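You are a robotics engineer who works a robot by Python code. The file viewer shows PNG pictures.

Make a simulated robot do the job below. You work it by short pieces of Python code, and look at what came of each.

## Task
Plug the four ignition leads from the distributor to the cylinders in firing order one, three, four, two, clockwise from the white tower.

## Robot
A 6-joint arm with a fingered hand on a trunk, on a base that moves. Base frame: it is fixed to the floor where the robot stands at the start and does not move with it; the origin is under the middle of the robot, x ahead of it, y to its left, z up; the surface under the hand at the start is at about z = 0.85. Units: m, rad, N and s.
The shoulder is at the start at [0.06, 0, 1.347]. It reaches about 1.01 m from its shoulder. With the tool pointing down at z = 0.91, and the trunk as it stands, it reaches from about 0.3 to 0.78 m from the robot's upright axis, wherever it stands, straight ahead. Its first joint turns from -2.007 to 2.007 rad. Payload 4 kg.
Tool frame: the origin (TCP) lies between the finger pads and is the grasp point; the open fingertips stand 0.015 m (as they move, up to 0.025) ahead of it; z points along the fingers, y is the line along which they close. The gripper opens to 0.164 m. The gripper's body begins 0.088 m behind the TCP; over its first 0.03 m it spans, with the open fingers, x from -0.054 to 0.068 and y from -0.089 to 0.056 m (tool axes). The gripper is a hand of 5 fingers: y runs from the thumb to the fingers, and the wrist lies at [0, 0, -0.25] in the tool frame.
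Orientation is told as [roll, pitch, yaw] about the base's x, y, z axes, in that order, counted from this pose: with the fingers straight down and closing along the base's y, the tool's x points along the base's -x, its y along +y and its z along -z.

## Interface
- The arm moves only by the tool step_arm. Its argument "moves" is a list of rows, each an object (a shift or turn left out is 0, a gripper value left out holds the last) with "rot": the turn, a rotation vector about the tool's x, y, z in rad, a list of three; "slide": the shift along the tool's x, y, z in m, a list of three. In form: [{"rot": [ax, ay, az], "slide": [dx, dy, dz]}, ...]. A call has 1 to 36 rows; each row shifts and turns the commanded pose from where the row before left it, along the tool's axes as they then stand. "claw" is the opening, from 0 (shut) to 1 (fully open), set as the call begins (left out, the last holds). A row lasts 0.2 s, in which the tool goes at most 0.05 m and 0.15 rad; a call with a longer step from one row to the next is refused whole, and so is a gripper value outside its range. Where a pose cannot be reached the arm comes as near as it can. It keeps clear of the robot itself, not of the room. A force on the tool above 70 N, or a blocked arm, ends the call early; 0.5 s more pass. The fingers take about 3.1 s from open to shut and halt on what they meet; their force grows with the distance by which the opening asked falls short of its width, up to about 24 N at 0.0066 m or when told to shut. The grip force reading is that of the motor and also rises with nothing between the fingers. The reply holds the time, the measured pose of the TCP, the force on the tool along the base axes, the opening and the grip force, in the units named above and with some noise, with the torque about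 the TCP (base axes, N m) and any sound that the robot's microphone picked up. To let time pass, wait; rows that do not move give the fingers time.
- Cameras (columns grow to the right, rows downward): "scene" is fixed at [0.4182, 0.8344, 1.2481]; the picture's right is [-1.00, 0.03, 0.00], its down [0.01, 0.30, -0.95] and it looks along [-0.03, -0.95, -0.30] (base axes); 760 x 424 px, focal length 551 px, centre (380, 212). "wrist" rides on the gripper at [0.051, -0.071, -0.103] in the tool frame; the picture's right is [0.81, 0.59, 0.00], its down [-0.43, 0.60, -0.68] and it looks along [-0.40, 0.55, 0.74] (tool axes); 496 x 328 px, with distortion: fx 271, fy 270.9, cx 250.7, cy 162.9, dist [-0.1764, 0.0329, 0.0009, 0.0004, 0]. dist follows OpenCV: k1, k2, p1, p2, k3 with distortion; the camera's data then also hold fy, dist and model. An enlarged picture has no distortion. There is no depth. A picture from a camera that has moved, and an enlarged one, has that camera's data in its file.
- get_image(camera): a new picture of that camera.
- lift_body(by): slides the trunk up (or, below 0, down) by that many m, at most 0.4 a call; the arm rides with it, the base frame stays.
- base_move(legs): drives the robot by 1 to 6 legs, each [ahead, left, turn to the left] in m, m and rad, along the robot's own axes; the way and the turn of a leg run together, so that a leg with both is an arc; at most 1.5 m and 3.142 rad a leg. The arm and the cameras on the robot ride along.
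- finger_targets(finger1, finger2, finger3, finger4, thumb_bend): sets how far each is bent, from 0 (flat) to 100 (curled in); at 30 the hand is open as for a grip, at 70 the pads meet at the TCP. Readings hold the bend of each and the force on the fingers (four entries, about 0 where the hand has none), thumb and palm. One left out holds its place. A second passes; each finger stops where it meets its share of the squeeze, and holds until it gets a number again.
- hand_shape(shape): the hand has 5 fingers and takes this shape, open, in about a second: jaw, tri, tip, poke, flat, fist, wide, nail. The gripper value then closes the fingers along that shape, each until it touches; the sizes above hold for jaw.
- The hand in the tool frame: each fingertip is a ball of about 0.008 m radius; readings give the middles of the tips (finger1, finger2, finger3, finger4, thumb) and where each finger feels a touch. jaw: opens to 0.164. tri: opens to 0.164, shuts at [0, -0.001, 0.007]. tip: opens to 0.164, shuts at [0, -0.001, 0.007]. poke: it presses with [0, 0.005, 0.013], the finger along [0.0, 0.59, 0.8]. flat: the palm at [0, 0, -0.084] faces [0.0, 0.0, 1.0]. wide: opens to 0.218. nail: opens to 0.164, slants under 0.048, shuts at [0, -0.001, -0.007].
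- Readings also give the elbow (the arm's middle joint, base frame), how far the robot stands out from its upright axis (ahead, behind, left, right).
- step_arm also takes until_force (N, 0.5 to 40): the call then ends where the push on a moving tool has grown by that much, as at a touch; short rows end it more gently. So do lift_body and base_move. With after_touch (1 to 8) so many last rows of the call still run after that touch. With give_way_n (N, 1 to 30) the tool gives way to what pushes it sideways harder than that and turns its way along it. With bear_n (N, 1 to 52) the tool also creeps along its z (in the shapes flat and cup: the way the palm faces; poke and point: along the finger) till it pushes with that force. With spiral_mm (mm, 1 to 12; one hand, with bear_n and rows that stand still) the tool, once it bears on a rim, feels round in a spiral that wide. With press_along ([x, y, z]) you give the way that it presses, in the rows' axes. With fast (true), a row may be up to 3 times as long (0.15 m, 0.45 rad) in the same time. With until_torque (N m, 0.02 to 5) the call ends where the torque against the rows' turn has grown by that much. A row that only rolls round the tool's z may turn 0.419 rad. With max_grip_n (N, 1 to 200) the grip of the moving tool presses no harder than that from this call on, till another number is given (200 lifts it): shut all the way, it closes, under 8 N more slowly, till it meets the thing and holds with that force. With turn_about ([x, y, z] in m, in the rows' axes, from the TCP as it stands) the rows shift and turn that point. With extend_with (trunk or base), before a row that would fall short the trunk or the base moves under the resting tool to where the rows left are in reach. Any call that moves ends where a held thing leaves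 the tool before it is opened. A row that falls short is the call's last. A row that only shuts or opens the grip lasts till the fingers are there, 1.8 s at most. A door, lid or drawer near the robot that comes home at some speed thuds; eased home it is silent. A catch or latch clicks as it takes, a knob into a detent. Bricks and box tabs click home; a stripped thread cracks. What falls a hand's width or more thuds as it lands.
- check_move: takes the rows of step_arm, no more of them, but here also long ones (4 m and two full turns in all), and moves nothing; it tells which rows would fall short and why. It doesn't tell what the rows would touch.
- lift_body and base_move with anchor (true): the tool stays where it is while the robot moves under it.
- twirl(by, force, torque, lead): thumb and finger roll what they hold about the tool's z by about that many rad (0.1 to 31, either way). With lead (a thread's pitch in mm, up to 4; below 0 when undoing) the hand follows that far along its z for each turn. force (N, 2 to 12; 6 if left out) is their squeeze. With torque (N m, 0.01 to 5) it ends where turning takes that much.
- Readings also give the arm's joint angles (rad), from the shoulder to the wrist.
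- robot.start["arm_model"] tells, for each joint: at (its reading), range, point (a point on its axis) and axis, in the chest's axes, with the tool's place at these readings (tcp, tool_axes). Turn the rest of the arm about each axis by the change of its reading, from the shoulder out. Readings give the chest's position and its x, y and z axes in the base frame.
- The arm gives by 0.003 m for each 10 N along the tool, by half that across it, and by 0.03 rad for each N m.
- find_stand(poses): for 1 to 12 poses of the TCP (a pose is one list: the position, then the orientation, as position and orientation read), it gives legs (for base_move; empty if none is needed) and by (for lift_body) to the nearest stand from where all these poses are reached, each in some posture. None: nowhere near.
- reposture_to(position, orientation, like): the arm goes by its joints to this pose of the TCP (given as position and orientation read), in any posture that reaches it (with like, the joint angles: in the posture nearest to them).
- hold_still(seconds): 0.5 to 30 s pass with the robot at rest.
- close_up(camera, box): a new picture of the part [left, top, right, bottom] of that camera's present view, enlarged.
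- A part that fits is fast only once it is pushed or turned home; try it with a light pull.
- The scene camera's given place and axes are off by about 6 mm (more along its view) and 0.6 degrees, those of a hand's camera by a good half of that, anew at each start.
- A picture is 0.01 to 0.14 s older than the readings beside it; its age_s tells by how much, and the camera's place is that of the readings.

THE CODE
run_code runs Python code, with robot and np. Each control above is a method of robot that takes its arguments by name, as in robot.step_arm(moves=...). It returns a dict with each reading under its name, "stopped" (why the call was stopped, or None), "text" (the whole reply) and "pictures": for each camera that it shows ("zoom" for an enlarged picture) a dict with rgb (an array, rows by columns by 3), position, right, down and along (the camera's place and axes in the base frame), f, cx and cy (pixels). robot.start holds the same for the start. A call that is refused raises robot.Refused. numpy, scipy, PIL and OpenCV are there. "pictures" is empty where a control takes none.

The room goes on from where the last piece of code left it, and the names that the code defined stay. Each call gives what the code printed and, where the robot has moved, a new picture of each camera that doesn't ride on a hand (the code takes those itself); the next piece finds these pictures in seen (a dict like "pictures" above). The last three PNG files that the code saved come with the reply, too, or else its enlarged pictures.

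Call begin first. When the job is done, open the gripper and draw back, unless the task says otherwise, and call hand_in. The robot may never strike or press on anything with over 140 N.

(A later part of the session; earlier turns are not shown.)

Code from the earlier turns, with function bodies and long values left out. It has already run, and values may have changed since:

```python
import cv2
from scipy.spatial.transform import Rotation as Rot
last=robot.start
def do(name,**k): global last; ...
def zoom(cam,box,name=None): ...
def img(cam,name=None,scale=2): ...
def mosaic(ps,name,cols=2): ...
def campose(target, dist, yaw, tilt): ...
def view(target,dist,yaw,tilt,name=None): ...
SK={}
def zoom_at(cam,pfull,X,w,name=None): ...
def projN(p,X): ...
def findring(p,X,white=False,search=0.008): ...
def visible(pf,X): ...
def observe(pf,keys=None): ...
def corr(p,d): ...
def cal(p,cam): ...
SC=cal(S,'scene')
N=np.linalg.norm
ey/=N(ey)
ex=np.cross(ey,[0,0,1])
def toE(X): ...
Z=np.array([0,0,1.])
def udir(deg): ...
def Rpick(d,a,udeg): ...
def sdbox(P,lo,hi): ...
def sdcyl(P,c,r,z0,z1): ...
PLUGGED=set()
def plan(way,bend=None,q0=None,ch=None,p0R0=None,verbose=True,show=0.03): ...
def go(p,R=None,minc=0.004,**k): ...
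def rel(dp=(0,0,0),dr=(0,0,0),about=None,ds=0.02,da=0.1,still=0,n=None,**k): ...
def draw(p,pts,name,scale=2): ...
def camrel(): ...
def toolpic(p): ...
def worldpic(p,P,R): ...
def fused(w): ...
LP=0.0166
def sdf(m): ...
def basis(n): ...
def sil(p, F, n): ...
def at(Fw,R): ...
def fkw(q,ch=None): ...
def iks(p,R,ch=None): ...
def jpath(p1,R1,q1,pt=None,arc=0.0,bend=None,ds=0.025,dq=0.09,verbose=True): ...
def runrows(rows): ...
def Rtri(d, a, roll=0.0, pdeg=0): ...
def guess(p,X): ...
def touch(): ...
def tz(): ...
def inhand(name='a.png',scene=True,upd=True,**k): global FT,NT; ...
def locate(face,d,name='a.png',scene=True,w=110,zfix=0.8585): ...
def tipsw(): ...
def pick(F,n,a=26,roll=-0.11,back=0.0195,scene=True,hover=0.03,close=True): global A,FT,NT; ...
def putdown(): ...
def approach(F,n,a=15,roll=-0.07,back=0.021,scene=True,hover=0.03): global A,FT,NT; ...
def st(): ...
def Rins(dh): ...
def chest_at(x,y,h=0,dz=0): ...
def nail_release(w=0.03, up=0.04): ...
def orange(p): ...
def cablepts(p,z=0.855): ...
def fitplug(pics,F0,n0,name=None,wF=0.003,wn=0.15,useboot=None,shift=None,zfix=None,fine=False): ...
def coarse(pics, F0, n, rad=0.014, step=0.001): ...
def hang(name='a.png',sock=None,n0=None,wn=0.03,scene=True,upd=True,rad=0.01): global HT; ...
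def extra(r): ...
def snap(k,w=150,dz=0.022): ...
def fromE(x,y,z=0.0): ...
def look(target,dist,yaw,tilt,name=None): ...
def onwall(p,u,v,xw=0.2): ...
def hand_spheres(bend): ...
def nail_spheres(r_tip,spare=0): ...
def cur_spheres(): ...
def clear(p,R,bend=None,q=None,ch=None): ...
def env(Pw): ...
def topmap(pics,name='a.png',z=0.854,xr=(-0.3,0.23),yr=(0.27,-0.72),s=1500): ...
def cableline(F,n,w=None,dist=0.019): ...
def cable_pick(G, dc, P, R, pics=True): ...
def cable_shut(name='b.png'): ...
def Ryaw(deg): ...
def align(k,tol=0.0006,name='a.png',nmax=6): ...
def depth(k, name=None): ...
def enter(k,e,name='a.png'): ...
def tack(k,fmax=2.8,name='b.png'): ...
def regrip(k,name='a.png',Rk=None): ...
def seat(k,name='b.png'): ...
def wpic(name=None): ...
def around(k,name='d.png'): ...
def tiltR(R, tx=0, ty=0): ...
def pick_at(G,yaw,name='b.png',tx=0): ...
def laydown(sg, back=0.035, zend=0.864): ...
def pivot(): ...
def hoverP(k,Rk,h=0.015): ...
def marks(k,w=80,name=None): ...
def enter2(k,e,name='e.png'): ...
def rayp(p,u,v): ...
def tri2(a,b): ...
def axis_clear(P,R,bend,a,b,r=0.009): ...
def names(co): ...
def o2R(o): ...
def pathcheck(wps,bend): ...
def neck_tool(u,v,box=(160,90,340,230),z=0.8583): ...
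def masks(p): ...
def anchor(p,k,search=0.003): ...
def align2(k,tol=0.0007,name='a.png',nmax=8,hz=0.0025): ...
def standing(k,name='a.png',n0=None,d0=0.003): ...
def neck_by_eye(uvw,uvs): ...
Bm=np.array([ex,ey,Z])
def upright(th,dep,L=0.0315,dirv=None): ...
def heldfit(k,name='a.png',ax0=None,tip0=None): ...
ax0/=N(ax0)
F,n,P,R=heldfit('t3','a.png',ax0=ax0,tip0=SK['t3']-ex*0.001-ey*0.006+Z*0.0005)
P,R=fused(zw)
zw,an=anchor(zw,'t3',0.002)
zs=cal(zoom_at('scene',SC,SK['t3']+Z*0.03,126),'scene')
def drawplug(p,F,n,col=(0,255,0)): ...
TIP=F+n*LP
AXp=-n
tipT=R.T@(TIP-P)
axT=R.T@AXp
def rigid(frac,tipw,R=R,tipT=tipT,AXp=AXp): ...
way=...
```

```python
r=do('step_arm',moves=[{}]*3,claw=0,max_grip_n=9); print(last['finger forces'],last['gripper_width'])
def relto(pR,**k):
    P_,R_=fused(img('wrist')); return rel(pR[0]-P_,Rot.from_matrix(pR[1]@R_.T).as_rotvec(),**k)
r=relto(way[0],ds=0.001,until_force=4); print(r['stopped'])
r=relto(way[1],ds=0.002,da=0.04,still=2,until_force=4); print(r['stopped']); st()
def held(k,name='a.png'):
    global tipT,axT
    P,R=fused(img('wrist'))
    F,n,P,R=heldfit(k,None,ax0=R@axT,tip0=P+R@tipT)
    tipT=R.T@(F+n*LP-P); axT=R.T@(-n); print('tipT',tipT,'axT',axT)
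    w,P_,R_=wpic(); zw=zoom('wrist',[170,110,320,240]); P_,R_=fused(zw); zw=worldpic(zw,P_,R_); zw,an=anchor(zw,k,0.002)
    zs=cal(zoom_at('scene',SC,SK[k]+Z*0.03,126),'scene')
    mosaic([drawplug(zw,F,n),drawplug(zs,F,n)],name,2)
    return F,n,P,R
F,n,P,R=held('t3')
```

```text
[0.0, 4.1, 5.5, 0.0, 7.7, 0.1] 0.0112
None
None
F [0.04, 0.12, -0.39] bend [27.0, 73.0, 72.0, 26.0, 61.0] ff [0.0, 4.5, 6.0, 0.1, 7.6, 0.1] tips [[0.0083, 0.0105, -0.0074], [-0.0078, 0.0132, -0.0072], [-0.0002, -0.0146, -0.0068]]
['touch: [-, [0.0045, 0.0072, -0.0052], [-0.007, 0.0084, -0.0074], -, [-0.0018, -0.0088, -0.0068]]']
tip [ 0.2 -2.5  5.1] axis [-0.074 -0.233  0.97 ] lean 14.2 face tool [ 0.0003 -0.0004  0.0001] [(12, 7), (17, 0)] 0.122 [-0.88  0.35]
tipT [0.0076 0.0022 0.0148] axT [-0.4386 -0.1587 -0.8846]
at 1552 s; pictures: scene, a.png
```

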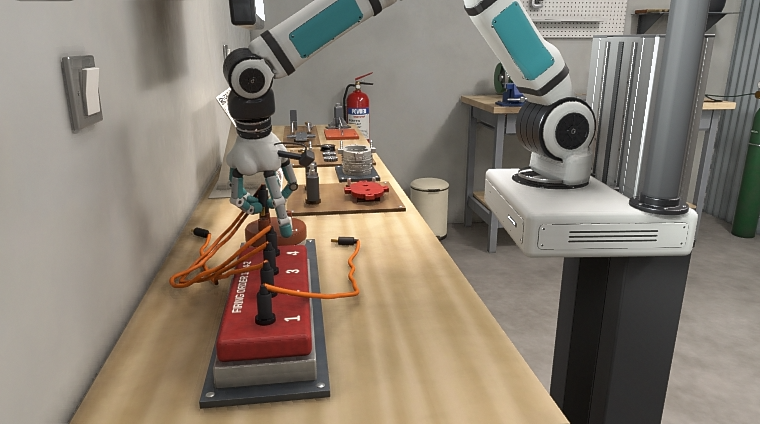

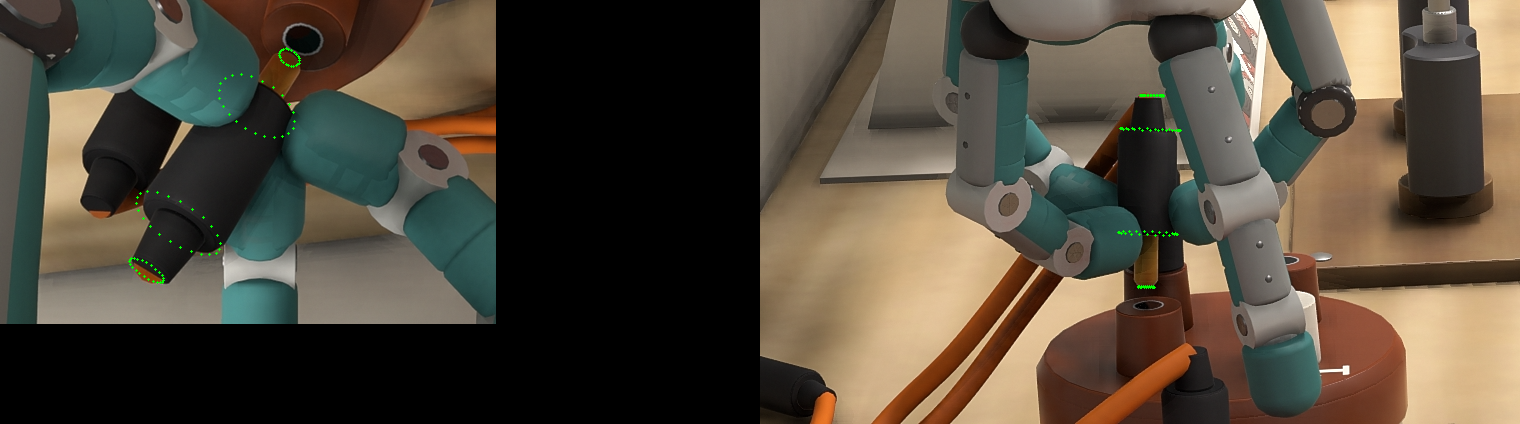

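```python
AXp=-n+ex*0.018; AXp/=N(AXp); axT=R.T@AXp
tg=rigid(1,SK['t3']+Z*0.0025,R,tipT,AXp); plan([tg],show=0.02)
r=relto(tg,ds=0.002,da=0.04,still=2,until_force=4); print(r['stopped']); st()
F,n,P,R=held('t3')
```

```text
[ 0.596 -0.136  0.957] q [-0.31  0.59  1.56 -0.48  1.22  0.29] margin 0.2 err 0.0 min|q6| 1.11 {'cover': (0.0091, 'f1.2'), 't3': (0.0121, 'f2.tip'), 'plug_t4': (0.0168, 'f3.2'), 'head': (0.0165, 'f1.tip')}
None
F [-0.06, 0.05, -0.01] bend [27.0, 73.0, 72.0, 26.0, 61.0] ff [0.1, 4.3, 5.9, 0.1, 7.3, 0.1] tips [[0.0075, 0.01, -0.0072], [-0.0078, 0.0132, -0.0072], [-0.0002, -0.0146, -0.0068]]
['touch: [-, [0.0044, 0.0071, -0.005], [-0.0068, 0.0084, -0.0068], -, [-0.0027, -0.0097, -0.0067]]']
tip [ 0.1 -0.3  3. ] axis [-0.033  0.014  0.999] lean 2.1 face tool [-0.0002 -0.0005 -0.0003] [(10, 8), (12, 0)] 0.106 [-0.71  0.2 ]
tipT [0.0069 0.0024 0.0145] axT [-0.4228 -0.1717 -0.8898]
at 1555 s; pictures: scene, a.png
```

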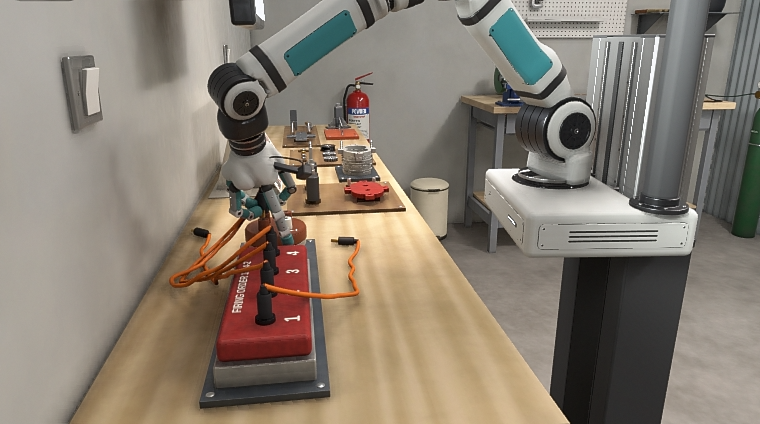

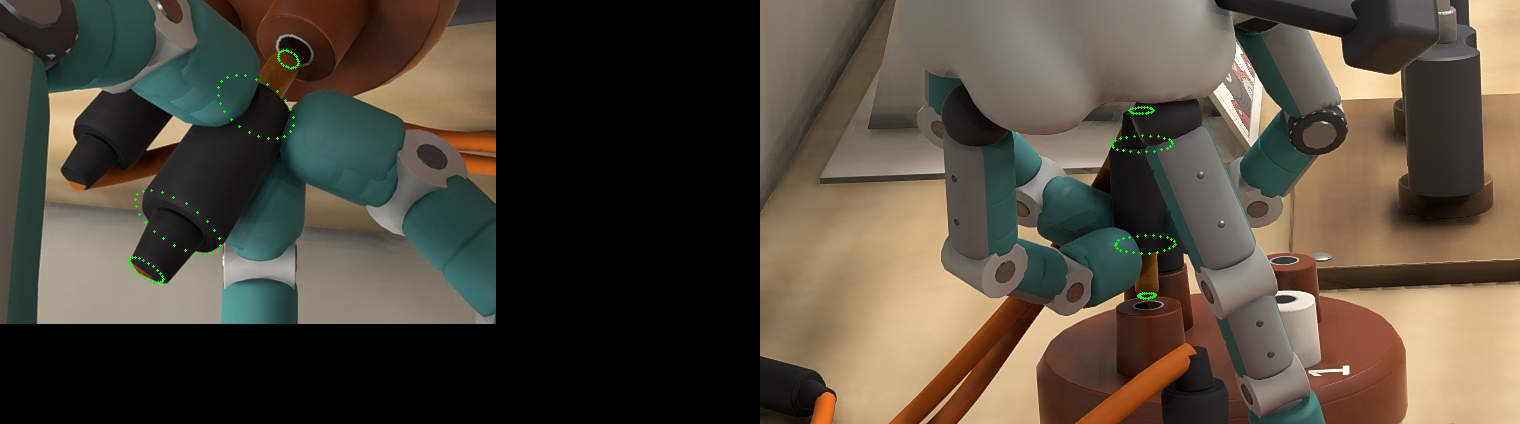

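```python
r=rel(-Z*0.005+ey*0.0002,ds=0.0007,still=2); r=do('hold_still',seconds=0.5); print(last['position'],r['mean force'],r['finger forces'])
for i in range(5):
    if r['mean force'][2]>4: break
    r0=rel(-Z*0.0015,ds=0.0005,still=2); r=do('hold_still',seconds=0.5); print(last['position'],r['mean force'],r['finger forces'],[l for l in extra(r0)+extra(r) if 'heard' in l])
w,P,R=wpic(); print('tip',np.round(Bm@(P+R@tipT-SK['t3'])*1e3,1))
mosaic([zoom('wrist',[170,110,320,240]),zoom_at('scene',SC,SK['t3']+Z*0.02,126)],'b.png',2)
```

```text
[0.5968, -0.1356, 0.9525] [0.32, -0.19, -0.27] [0.0, 4.2, 6.0, 0.1, 7.4, 0.0]
[0.5958, -0.1354, 0.9518] [-0.45, 0.33, -0.01] [0.0, 4.9, 5.9, 0.1, 7.8, 0.0] []
[0.5958, -0.1358, 0.9499] [-0.74, 0.36, 1.66] [0.0, 4.7, 5.9, 0.1, 8.4, 0.0] []
[0.5967, -0.1345, 0.9479] [-1.6, -0.4, 2.66] [0.1, 4.4, 6.1, 0.0, 9.1, 0.0] []
[0.5966, -0.1357, 0.9483] [-2.8, 0.44, 3.57] [0.1, 4.3, 5.9, 0.1, 10.4, 0.1] []
[0.5971, -0.1349, 0.9476] [-3.07, -0.16, 5.09] [0.0, 4.2, 5.9, 0.1, 10.9, 0.0] []
tip [ 1.1  0.4 -5.8]
at 1566 s; pictures: scene, b.png
```

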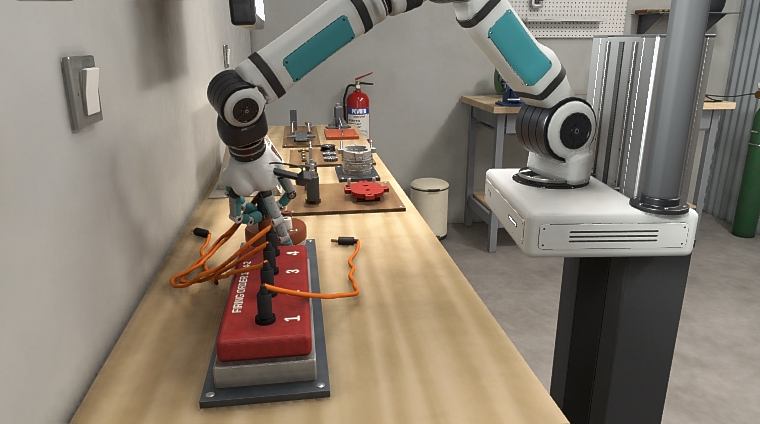

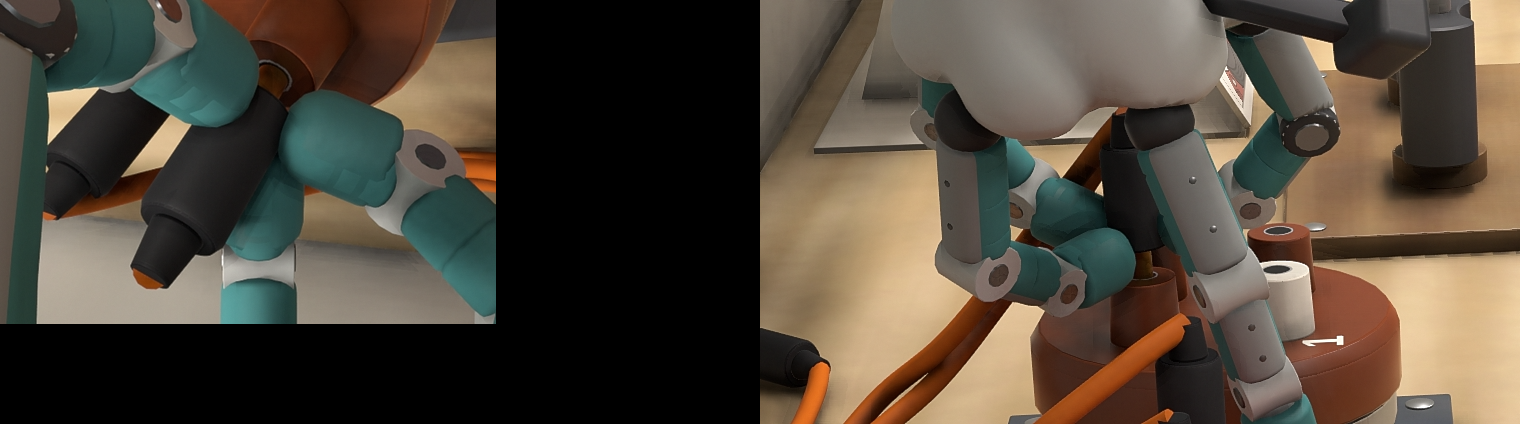

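```python
P,R=fused(img('wrist'))
r=rel(-ex*0.0012,-ey*np.radians(2.0),about=SK['t3']-Z*0.005,ds=0.0005,da=0.01,still=2); st()
r=do('step_arm',moves=[{}]*4,claw=0,max_grip_n=16); st(); print(last['gripper_width'])
mosaic([zoom('wrist',[170,110,320,240]),zoom_at('scene',SC,SK['t3']+Z*0.02,126)],'b.png',2)
```

```text
F [0.47, -0.62, 0.11] bend [27.0, 73.0, 72.0, 26.0, 61.0] ff [0.0, 4.1, 6.7, 0.0, 7.4, 0.1] tips [[0.0084, 0.0097, -0.008], [-0.009, 0.0126, -0.0067], [-0.0002, -0.0146, -0.0068]]
['touch: [-, [0.0029, 0.007, -0.0054], [-0.0064, 0.0079, -0.0071], -, [-0.0021, -0.0086, -0.0071]]']
F [0.18, -0.62, -0.03] bend [27.0, 74.0, 72.0, 26.0, 61.0] ff [0.0, 6.8, 9.8, 0.0, 13.4, 0.0] tips [[0.0084, 0.0097, -0.008], [-0.0074, 0.0126, -0.0081], [-0.0002, -0.0146, -0.0068]]
['touch: [-, [0.003, 0.0066, -0.0065], [-0.0059, 0.0082, -0.0057], -, [-0.0016, -0.0089, -0.005]]']
0.0109
at 1569 s; pictures: scene, b.png
```

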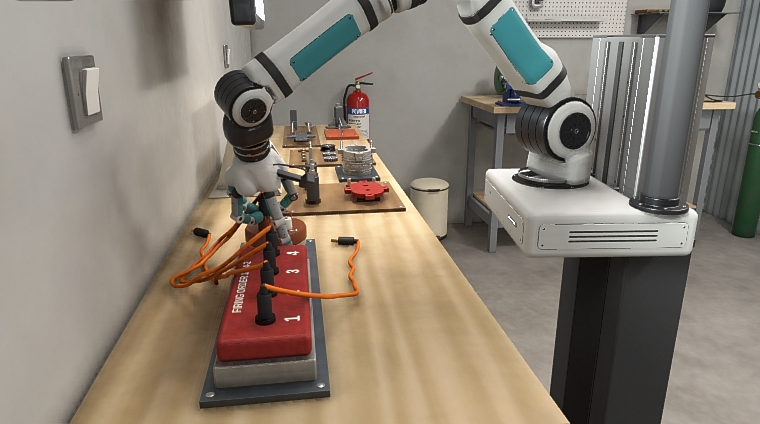

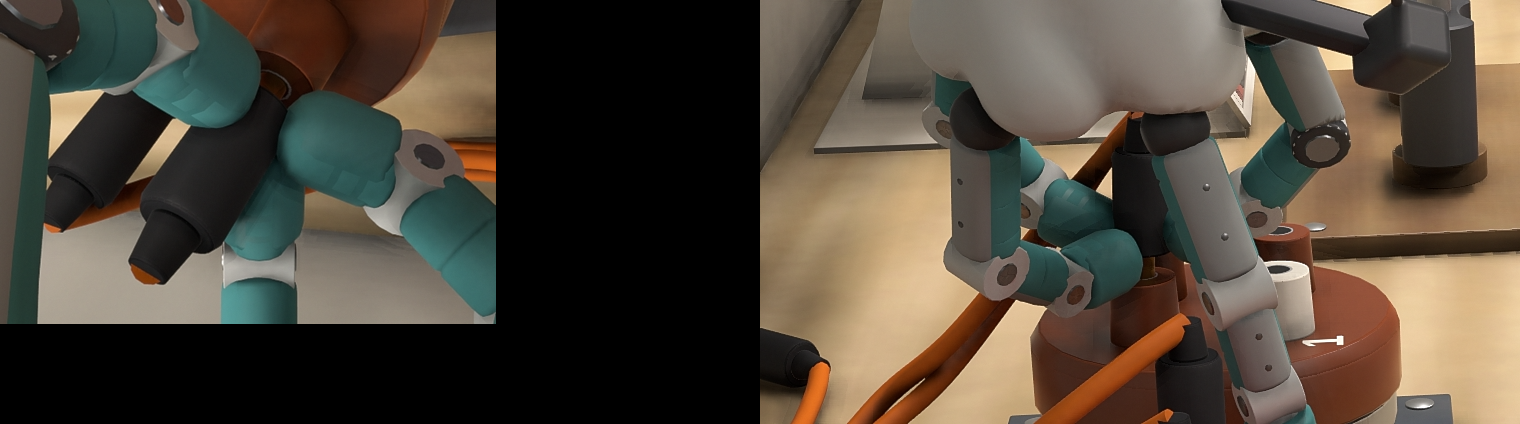

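```python
def pushin(k,fmax=16,nmax=10,step=0.0015,gain=0.0002):
    snapd=False; f=np.array(last['mean force'])
    for i in range(nmax):
        lat=np.clip(f*[1,1,0]*gain,-0.0006,0.0006)*(N(f[:2])>0.8)
        r0=rel(lat-Z*step,ds=0.0006,still=2); r=do('hold_still',seconds=0.5); f=np.array(r['mean force'])
        x=[l for l in extra(r0)+extra(r) if 'heard' in l]; snapd|=any('snap' in l for l in x)
        P,R=fused(img('wrist'))
        print(np.round(Bm@(P+R@tipT-SK[k])*1e3,1),r['mean force'],r['finger forces'],x)
        if f[2]>fmax or snapd or max(r['finger forces'][0],r['finger forces'][3])>3: break
    return snapd
sn=pushin('t3',fmax=12,nmax=7)
mosaic([zoom('wrist',[170,110,320,240]),zoom_at('scene',SC,SK['t3']+Z*0.02,126)],'b.png',2)
```

```text
[ 0.2  0.5 -7.5] [-2.48, -0.88, 2.95] [0.0, 7.1, 9.5, 0.0, 15.9, 0.1] []
[  0.5   0.7 -10. ] [-1.2, -0.69, 2.89] [0.0, 7.2, 10.1, 0.0, 15.0, 0.0] []
[ -0.2   1.2 -10.2] [-1.39, 0.56, 7.2] [0.0, 8.2, 10.5, 0.0, 16.2, 0.0] []
[  0.1  -0.3 -10. ] [-0.87, 0.87, 8.84] [0.1, 8.5, 10.9, 0.0, 16.7, 0.0] []
[  0.4   0.9 -10.6] [0.68, -1.88, 10.82] [0.0, 7.9, 12.5, 0.0, 16.2, 0.1] []
[  1.6   0.6 -13.8] [1.23, 1.03, 8.44] [0.1, 8.6, 12.5, 0.0, 16.1, 0.0] []
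[  0.9   1.5 -13.3] [0.95, -0.03, 11.29] [0.1, 8.3, 13.0, 0.0, 16.5, 0.0] []
at 1580 s; pictures: scene, b.png
```

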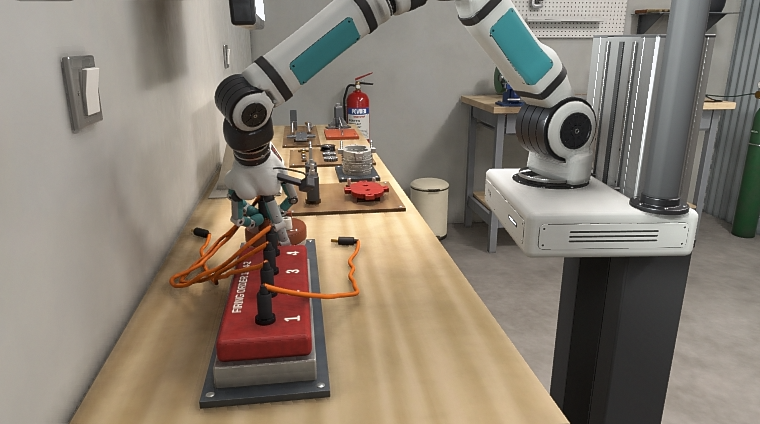

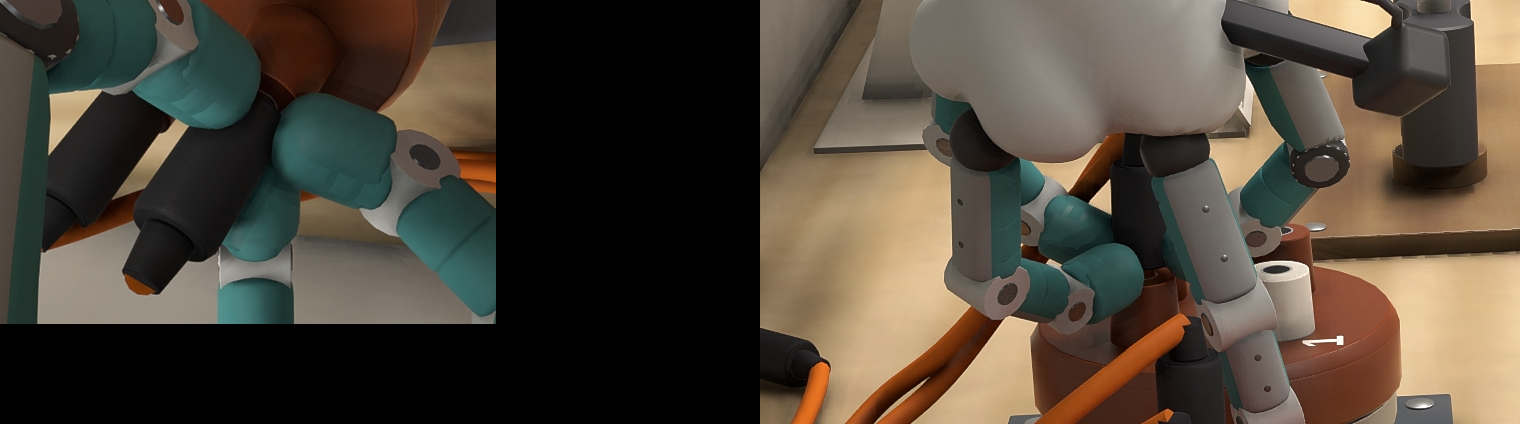

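```python
sn=pushin('t3',fmax=16,nmax=4); touch()
mosaic([zoom('wrist',[170,110,320,240]),zoom_at('scene',SC,SK['t3']+Z*0.02,126)],'b.png',2)
```

```text
[  1.2   1.1 -14.3] [-1.28, 0.79, 12.83] [0.0, 9.4, 12.4, 0.0, 17.8, 0.1] []
[  1.2   0.5 -14.9] [0.28, 0.36, 15.61] [0.1, 10.7, 13.3, 0.0, 18.3, 0.0] []
[  1.2   0.5 -15.2] [0.47, 0.04, 16.92] [0.0, 11.2, 13.6, 0.0, 19.6, 0.0] []
['touch: [-, [0.0042, 0.0054, -0.0057], [-0.0082, 0.0069, -0.0063], -, [-0.0021, -0.0091, -0.0047]]']
at 1585 s; pictures: scene, b.png
```

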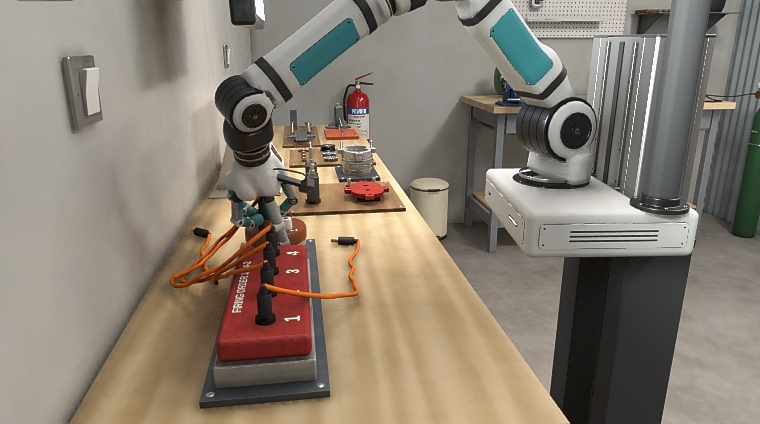

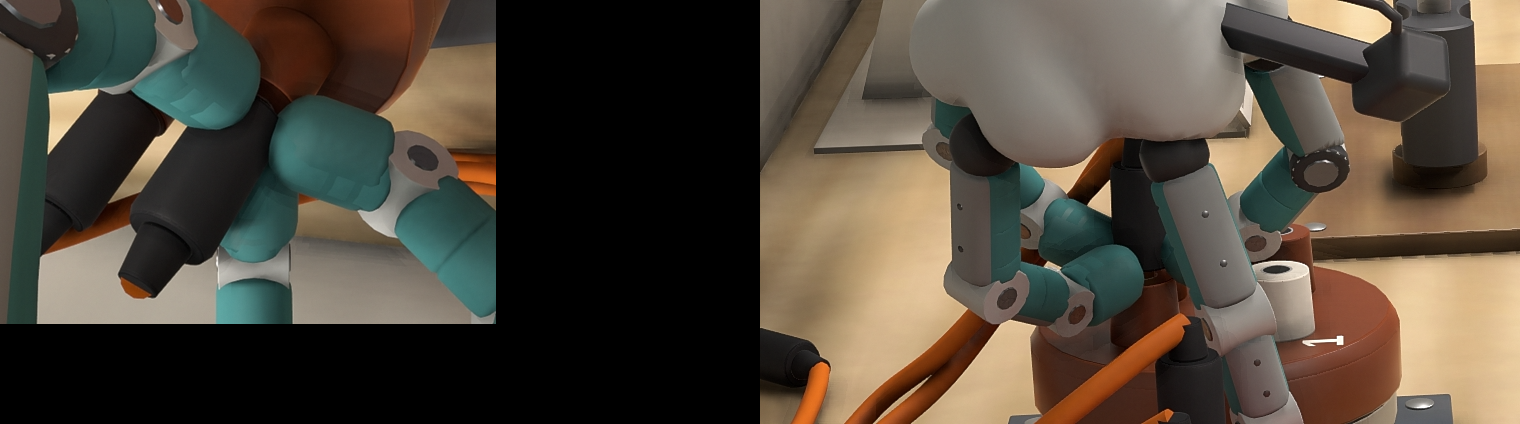

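```python
for i in range(6):
    r0=rel(Z*0.0015,ds=0.0008,still=2); r=do('hold_still',seconds=0.5); P,R=fused(img('wrist'))
    print(np.round(Bm@(P+R@tipT-SK['t3'])*1e3,1),r['mean force'],r['finger forces'],[l for l in extra(r0)+extra(r) if 'heard' in l])
    if r['mean force'][2]<3: break
mosaic([zoom('wrist',[170,110,320,240]),zoom_at('scene',SC,SK['t3']+Z*0.02,126)],'b.png',2)
```

```text
[  1.1   0.6 -15.2] [0.47, 0.27, 13.54] [0.0, 10.3, 13.5, 0.1, 18.7, 0.0] []
[  1.2   0.6 -15. ] [0.78, 1.17, 9.79] [0.0, 9.6, 12.6, 0.0, 17.3, 0.0] []
[  1.1   0.6 -14.8] [2.08, 1.41, 6.74] [0.0, 9.2, 12.2, 0.0, 16.6, 0.0] []
[  1.    1.1 -15. ] [2.08, 1.6, 4.53] [0.0, 8.9, 12.0, 0.1, 16.2, 0.0] []
[  0.4   1.3 -14.7] [2.53, 1.67, 1.99] [0.1, 8.5, 11.9, 0.1, 15.6, 0.0] []
at 1592 s; pictures: scene, b.png
```

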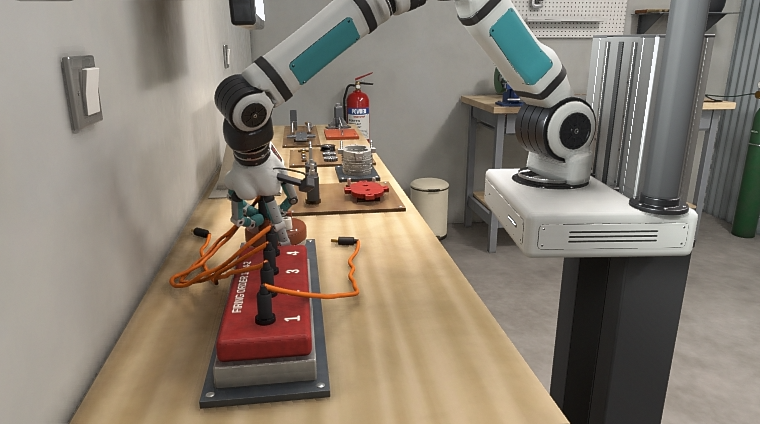

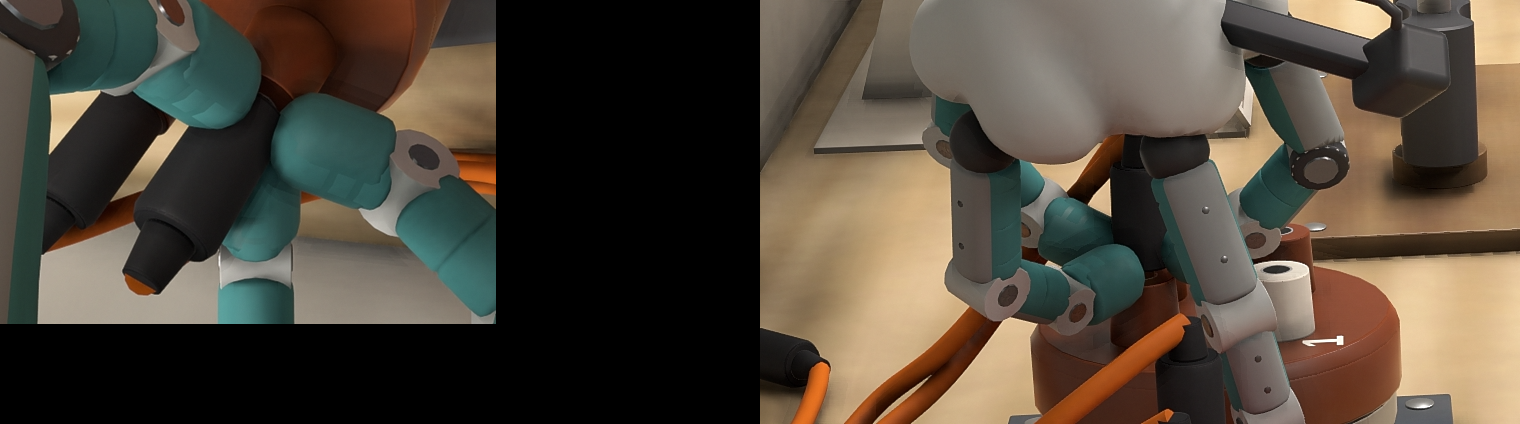

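```python
P,R=fused(img('wrist'))
gc=P+R@np.array([-0.003,-0.0005,-0.007]); print(toE(gc))
Rv=Ryaw(7); rvU=Rot.from_matrix(Rv@R.T).as_rotvec(); print(np.degrees(Bm@rvU))
wy=[]
for fr in(0.4,0.8):
    R2=Rot.from_rotvec(rvU*fr).as_matrix()@R; wy.append((gc+Z*0.002*fr/0.8-R2@np.array([-0.003*(1-fr),-0.0005,-0.007]),R2))
plan(wy,show=0.015)
print(clear(wy[-1][0],wy[-1][1],(0.0235,0)))
```

```text
[ 0.0206 -0.245   0.9472]
[27.0051 -2.7049 -0.2221]
[ 0.595 -0.134  0.941] q [-0.24  0.53  1.65 -0.32  1.05  0.18] margin 0.32 err 0.0 min|q6| 1.05 {'cover': (0.0013, 'f1.2'), 'dist': (0.0143, 'f2.2'), 't1': (0.0053, 'f5.2'), 't3': (-0.0026, 'f2.tip'), 'plug_t4': (0.0099, 'f4.1'), 'head': (0.0038, 'f1.tip')}
[ 0.596 -0.133  0.942] q [-0.16  0.5   1.67 -0.11  0.99 -0.01] margin 0.4 err 0.0 min|q6| 0.99 {'cover': (0.001, 'f1.tip'), 't1': (0.0058, 'f5.2'), 't3': (0.0003, 'f2.tip'), 'plug_t4': (0.0106, 'f4.0')}
{'table': (0.085, 'f1.tip'), 'wall': (0.1282, 'f3.1'), 'plate': (0.0745, 'f1.tip'), 'cover': (0.015, 'f1.tip'), 'dist': (0.02, 'f2.tip'), 'board': (0.2047, 'f4.tip'), 'items': (0.216, 'f4.tip'), 'poster': (0.3677, 'f4.tip'), 'switch': (0.1753, 'wrist'), 'c4': (0.0228, 'f1.tip'), 'plug_c4': (0.0207, 'f1.2'), 'c3': (0.0851, 'f1.tip'), 'plug_c3': (0.087, 'f1.tip'), 'c2': (0.1578, 'f1.tip'), 'plug_c2': (0.1604, 'f1.tip'), 'c1': (0.232, 'f1.tip'), 'plug_c1': (0.2349, 'f1.tip'), 't1': (0.0039, 'f5.2'), 't3': (0.0069, 'f3.tip'), 't4': (0.0199, 'f3.tip'), 'plug_t4': (0.0183, 'f4.0'), 't2': (0.0217, 'f5.2'), 'head': (0.038, 'f1.tip'), 'lamp1': (0.0614, 'wrist'), 'lamp2': (0.3771, 'wrist')}
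at 1592 s; pictures: none, as the robot has not moved
```

```python
Rv=tiltR(Ryaw(25),1,3); rvU=Rot.from_matrix(Rv@R.T).as_rotvec()
wy=[]
for fr in(0.33,0.66,1.0):
    R2=Rot.from_rotvec(rvU*fr).as_matrix()@R; wy.append((gc+ex*0.0003+Z*0.003*min(1,fr*1.5)-R2@np.array([-0.003*(1-fr),-0.0005,-0.007]),R2))
plan(wy,show=0.012)
r=do('step_arm',moves=[{}]*4,claw=0,max_grip_n=3); st()
r=relto(wy[0],ds=0.002,da=0.04,still=2,until_force=6); print(r['stopped']); st()
mosaic([zoom('wrist',[170,110,320,240]),zoom_at('scene',SC,SK['t3']+Z*0.02,126)],'b.png',2)
```

```text
[ 0.596 -0.134  0.941] q [-0.27  0.53  1.66 -0.38  1.05  0.13] margin 0.32 err 0.0 min|q6| 1.05 {'cover': (0.0044, 'f1.2'), 't1': (0.0057, 'f5.2'), 't3': (-0.0026, 'f2.tip'), 'plug_t4': (0.0087, 'f4.1'), 'head': (0.0052, 'f1.tip')}
[ 0.596 -0.134  0.943] q [-0.21  0.5   1.69 -0.24  0.98 -0.1 ] margin 0.4 err 0.0 min|q6| 0.98 {'cover': (0.0085, 'f1.2'), 't1': (0.0072, 'f5.2'), 't3': (0.0002, 'f2.tip'), 'plug_t4': (0.0095, 'f4.1')}
[ 0.596 -0.133  0.943] q [-0.14  0.48  1.7  -0.06  0.95 -0.37] margin 0.46 err 0.0 min|q6| 0.95 {'t1': (0.0077, 'f5.2'), 't3': (0.0025, 'f2.tip'), 'plug_t4': (0.0101, 'f4.0')}
F [1.88, 0.07, 4.02] bend [24.0, 74.0, 72.0, 18.0, 61.0] ff [5.6, 5.2, 4.5, 0.1, 6.1, 0.0] tips [[0.008, 0.0091, -0.0095], [-0.009, 0.0131, -0.0064], [0.0003, -0.014, -0.0072]]
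['touch: [[0.0924, -0.0268, -0.0208], [0.0051, 0.0049, -0.0053], [-0.0074, 0.007, -0.0072], -, [-0.0022, -0.0093, -0.0072]]']
None
F [1.01, -3.9, 1.85] bend [22.0, 74.0, 71.0, 17.0, 61.0] ff [4.5, 0.7, 5.2, 0.0, 6.1, 0.1] tips [[0.0067, 0.0094, -0.0085], [-0.0103, 0.013, -0.0058], [0.0003, -0.014, -0.0072]]
['touch: [[0.1026, -0.0292, -0.0005], [0.0005, 0.0073, -0.0058], [-0.0071, 0.0083, -0.0074], -, [-0.0027, -0.0089, -0.0056]]']
at 1596 s; pictures: scene, b.png
```

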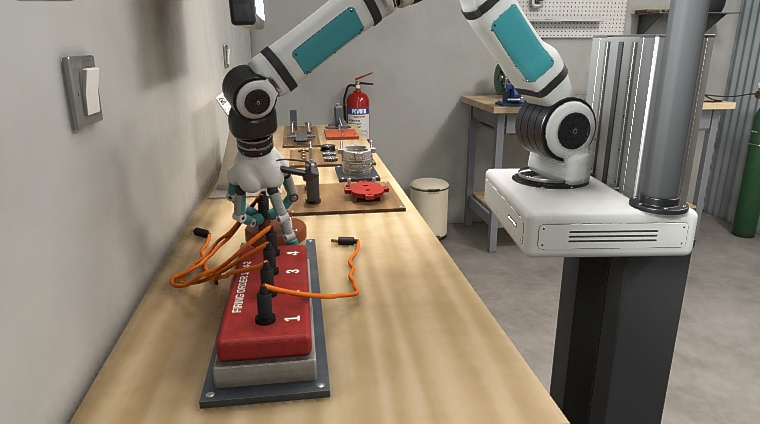

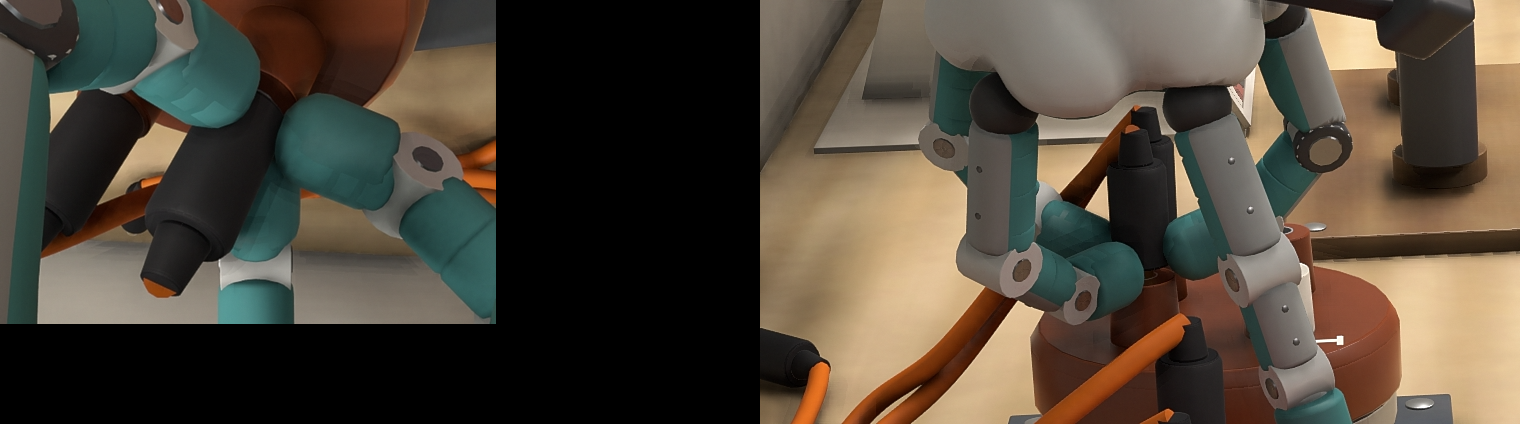

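```python
r=do('finger_targets',finger1=31); st(); print(last['shape'],last['fingertips'][0])
P,R=fused(img('wrist')); print(toE(P+R@np.array(last['fingertips'][0])))
plan(wy[1:],show=0.012)
mosaic([zoom('wrist',[170,110,320,240]),zoom_at('scene',SC,SK['t3']+Z*0.02,126)],'b.png',2)
```

```text
F [0.41, -0.93, 1.45] bend [22.0, 74.0, 71.0, 17.0, 61.0] ff [0.5, 0.5, 2.9, 0.0, 3.0, 0.0] tips [[0.0067, 0.0094, -0.0085], [-0.0096, 0.0135, -0.0063], [0.0003, -0.014, -0.0072]]
['touch: [[0.0998, -0.0289, -0.0018], [0.0006, 0.0057, -0.0054], [-0.0077, 0.0082, -0.0059], -, [-0.003, -0.008, -0.0071]]']
fingers [0.0942, -0.0317, 0.0035]
[-0.0315 -0.1659  0.9115]
[ 0.596 -0.134  0.943] q [-0.21  0.5   1.68 -0.24  0.98 -0.1 ] margin 0.4 err 0.0 min|q6| 0.98 {'cover': (0.0041, 'f1.2'), 'dist': (0.0105, 'f5.tip'), 't1': (-0.0052, 'f5.2'), 't3': (-0.0084, 'f3.tip')}
[ 0.596 -0.133  0.943] q [-0.15  0.48  1.69 -0.06  0.95 -0.36] margin 0.45 err 0.0 min|q6| 0.95 {'cover': (0.0119, 'f1.tip'), 'dist': (0.0094, 'f5.tip'), 't1': (-0.0033, 'f5.2'), 't3': (-0.0082, 'f3.tip'), 't2': (0.0095, 'f5.2')}
at 1597 s; pictures: scene, b.png
```

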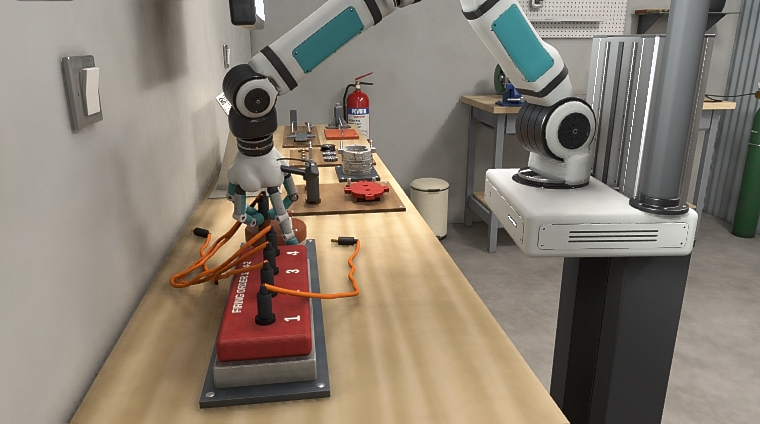

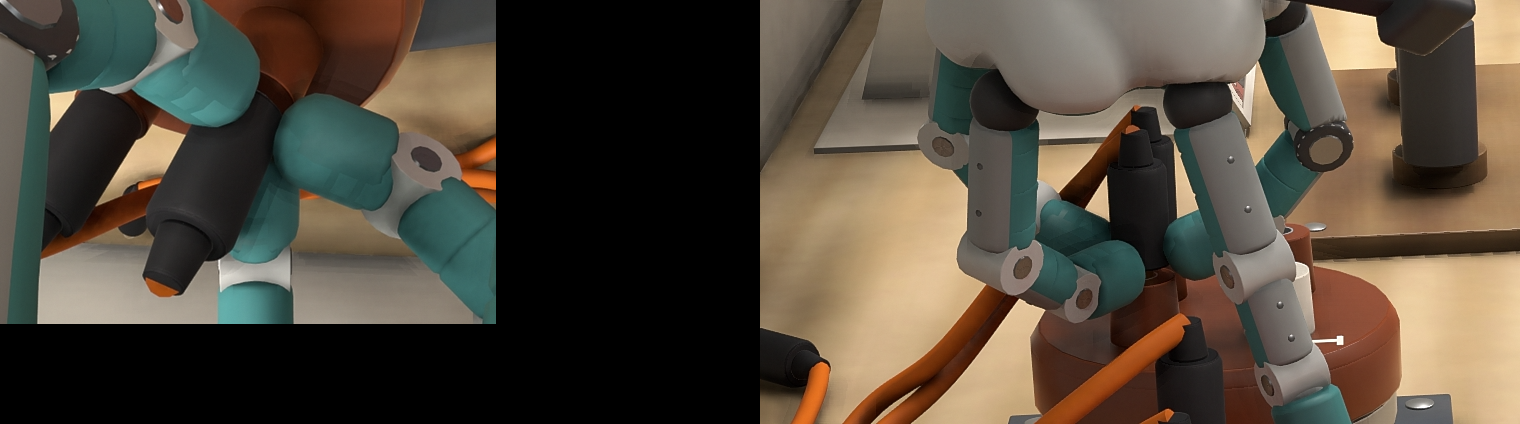

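```python
r=do('finger_targets',finger1=33); print(last['bend'],last['finger forces'],last['fingertips'][0])
r=relto(wy[1],ds=0.002,da=0.04,still=2,until_force=5); print(r['stopped']); st()
if not r['stopped']:
    r=relto(wy[2],ds=0.002,da=0.04,still=2,until_force=5); print(r['stopped']); st()
mosaic([zoom('wrist',[170,110,320,240]),zoom_at('scene',SC,SK['t3']+Z*0.02,126)],'b.png',2)
```

```text
[27.0, 74.0, 71.0, 17.0, 61.0] [0.1, 0.4, 2.9, 0.0, 2.9, 0.1] [0.0874, -0.028, 0.0084]
None
F [-1.86, 1.13, 0.41] bend [31.0, 74.0, 71.0, 17.0, 61.0] ff [0.0, 0.8, 1.7, 0.0, 3.1, 0.0] tips [[0.0067, 0.0094, -0.0085], [-0.011, 0.0152, -0.0061], [0.0003, -0.014, -0.0072]]
['touch: [-, [-0.0001, 0.0072, -0.0047], [-0.0076, 0.0084, -0.0062], -, [-0.0029, -0.0093, -0.0068]]']
None
F [-3.09, 2.83, -0.26] bend [31.0, 74.0, 71.0, 17.0, 61.0] ff [0.0, 1.3, 0.8, 0.0, 3.6, 0.2] tips [[0.007, 0.0101, -0.008], [-0.0099, 0.014, -0.0064], [0.0, -0.0158, -0.0067]]
['touch: [-, [0.0022, 0.0057, -0.0067], [-0.0054, 0.0082, -0.0064], -, [-0.0019, -0.0086, -0.0073]]']
at 1603 s; pictures: scene, b.png
```

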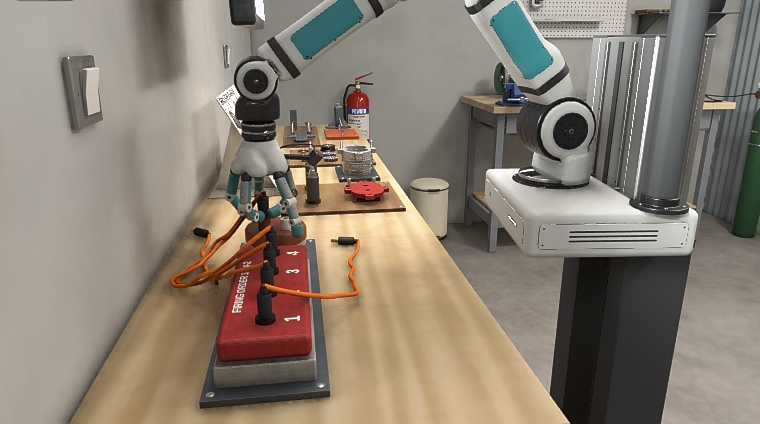

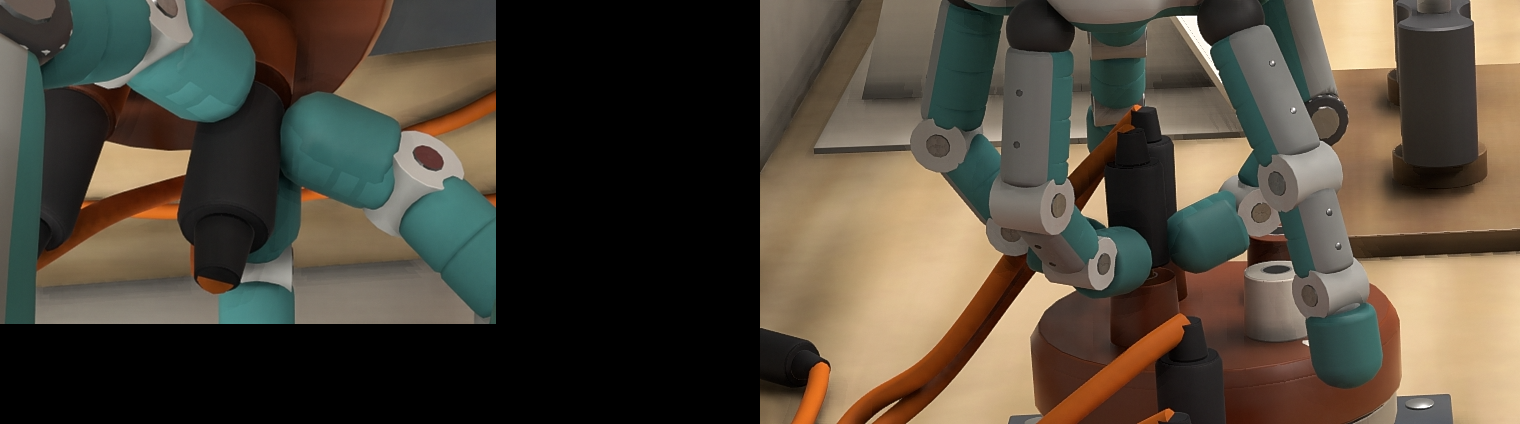

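```python
r=rel(-ex*0.0008+ey*0.0008,ds=0.001,still=1)
r=do('step_arm',moves=[{}]*2,claw=0.033/0.164); print(r['shape'],r['bend'],r['finger forces'],r['gripper_width'],r['stopped'])
st()
mosaic([zoom('wrist',[170,110,320,240]),zoom_at('scene',SC,SK['t3']+Z*0.02,126)],'b.png',2)
```

```text
nail [0.0, 68.0, 68.0, 0.0, 56.0] [0.0, 0.0, 0.0, 0.0, 0.0, 0.1] 0.033 None
F [0.32, 0.52, -0.34] bend [0.0, 68.0, 68.0, 0.0, 56.0] ff [0.0, 0.0, 0.0, 0.0, 0.1, 0.0] tips [[0.0142, 0.0187, -0.0064], [-0.0136, 0.0203, -0.008], [-0.0002, -0.0246, -0.0078]]
[]
at 1606 s; pictures: scene, b.png
```

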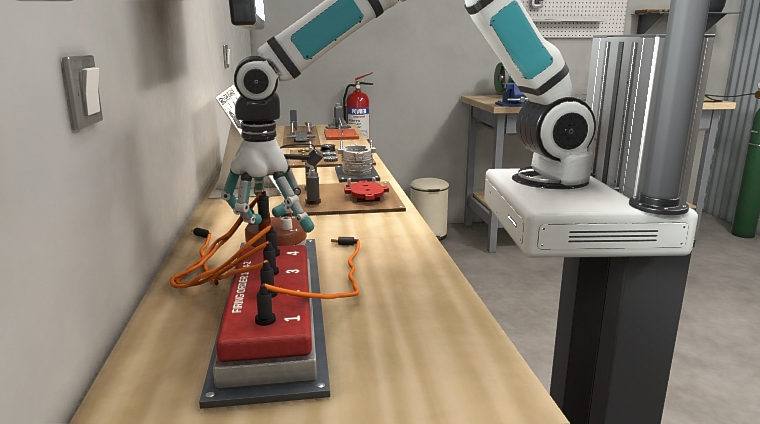

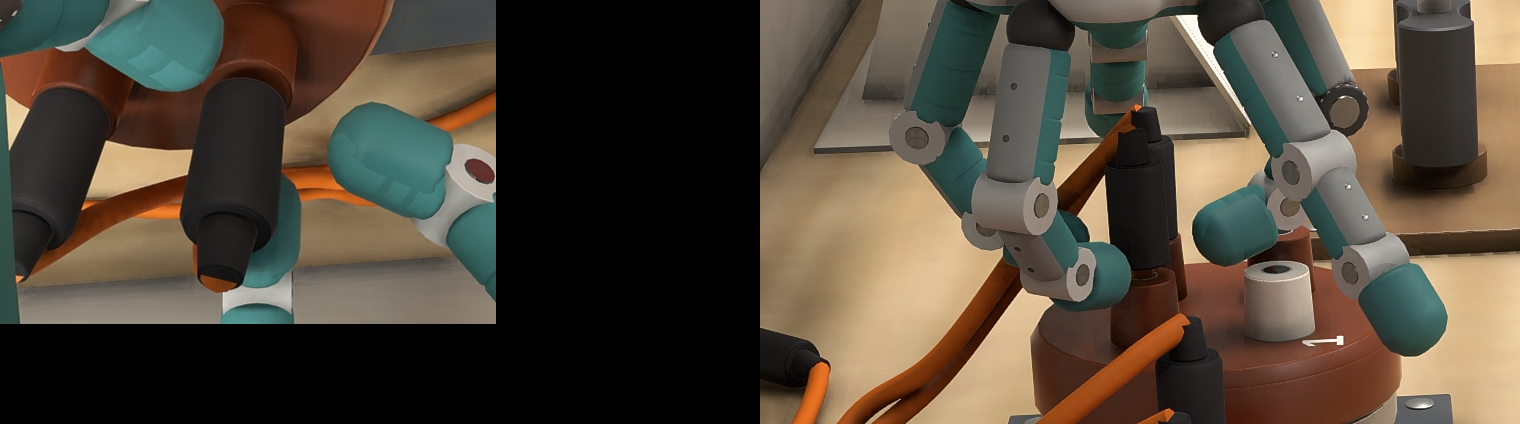

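```python
P,R=fused(img('wrist')); gp=SK['t3']+Z*0.023+ex*0.0008; tgt=gp-R@np.array([0,-0.001,-0.0075]); print(np.round(Bm@(tgt-P)*1e3,1))
r=rel(tgt-P,ds=0.002,still=2,until_force=3); print(r['stopped']); st()
a_=depth('t3')
sn=seat('t3'); print(sn,PLUGGED)
```

```text
[ 2.3 -2.8 10.6]
None
F [0.06, 0.4, -0.49] bend [0.0, 68.0, 67.0, 0.0, 56.0] ff [0.0, 0.0, 0.0, 0.0, 0.0, 0.0] tips [[0.0142, 0.0187, -0.0064], [-0.0136, 0.0201, -0.0072], [-0.0002, -0.0246, -0.0078]]
[]
F [0.69, 1.52, 0.06] bend [18.0, 73.0, 74.0, 17.0, 60.0] ff [0.1, 14.8, 9.7, 0.0, 18.3, 0.1] tips [[0.0083, 0.0116, -0.0085], [-0.0063, 0.0082, -0.0076], [-0.0002, -0.0173, -0.0076]]
['touch: [-, [0.0062, 0.0055, -0.0025], [-0.0031, 0.0038, -0.0062], -, [0.0028, -0.0118, -0.0056]]']
[0.599, -0.1359, 0.9528] [-0.03, 0.88, 2.39] [0.1, 15.3, 11.6, 0.0, 21.1, 0.0] []
[0.6001, -0.1353, 0.9531] [-0.94, 0.58, 7.21] [0.0, 15.6, 12.3, 0.1, 23.1, 0.0] []
[0.5999, -0.1351, 0.9528] [0.03, 0.56, 10.79] [0.1, 16.0, 14.3, 0.1, 23.9, 0.0] []
[0.5993, -0.1367, 0.9489] [-0.24, 0.67, 10.02] [0.0, 16.0, 15.3, 0.0, 24.2, 0.1] []
[0.5979, -0.1356, 0.9499] [0.46, 0.07, 10.95] [0.0, 15.9, 15.8, 0.0, 24.4, 0.0] ['heard: snap']
[0.598, -0.1358, 0.9497] [0.96, 2.19, 14.53] [0.0, 17.6, 16.2, 0.1, 25.2, 0.0] []
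[0.5981, -0.1358, 0.9494] [0.78, 1.87, 18.27] [0.1, 19.1, 16.8, 0.0, 27.2, 0.0] []
unload [2.06, 3.33, 3.92] ['stops so far: 1']
['stops so far: 1']
F [0.57, 0.04, -0.33] bend [0.0, 64.0, 64.0, 0.0, 54.0] ff [0.0, 0.0, 0.0, 0.0, 0.1, 0.0] tips [[0.0171, 0.0247, -0.0078], [-0.0172, 0.024, -0.0076], [-0.0002, -0.0285, -0.0058]]
[]
True {'c2', 't3', 't4', 'c1', 'c4', 'c3'}
at 1626 s; pictures: scene, b.png
```

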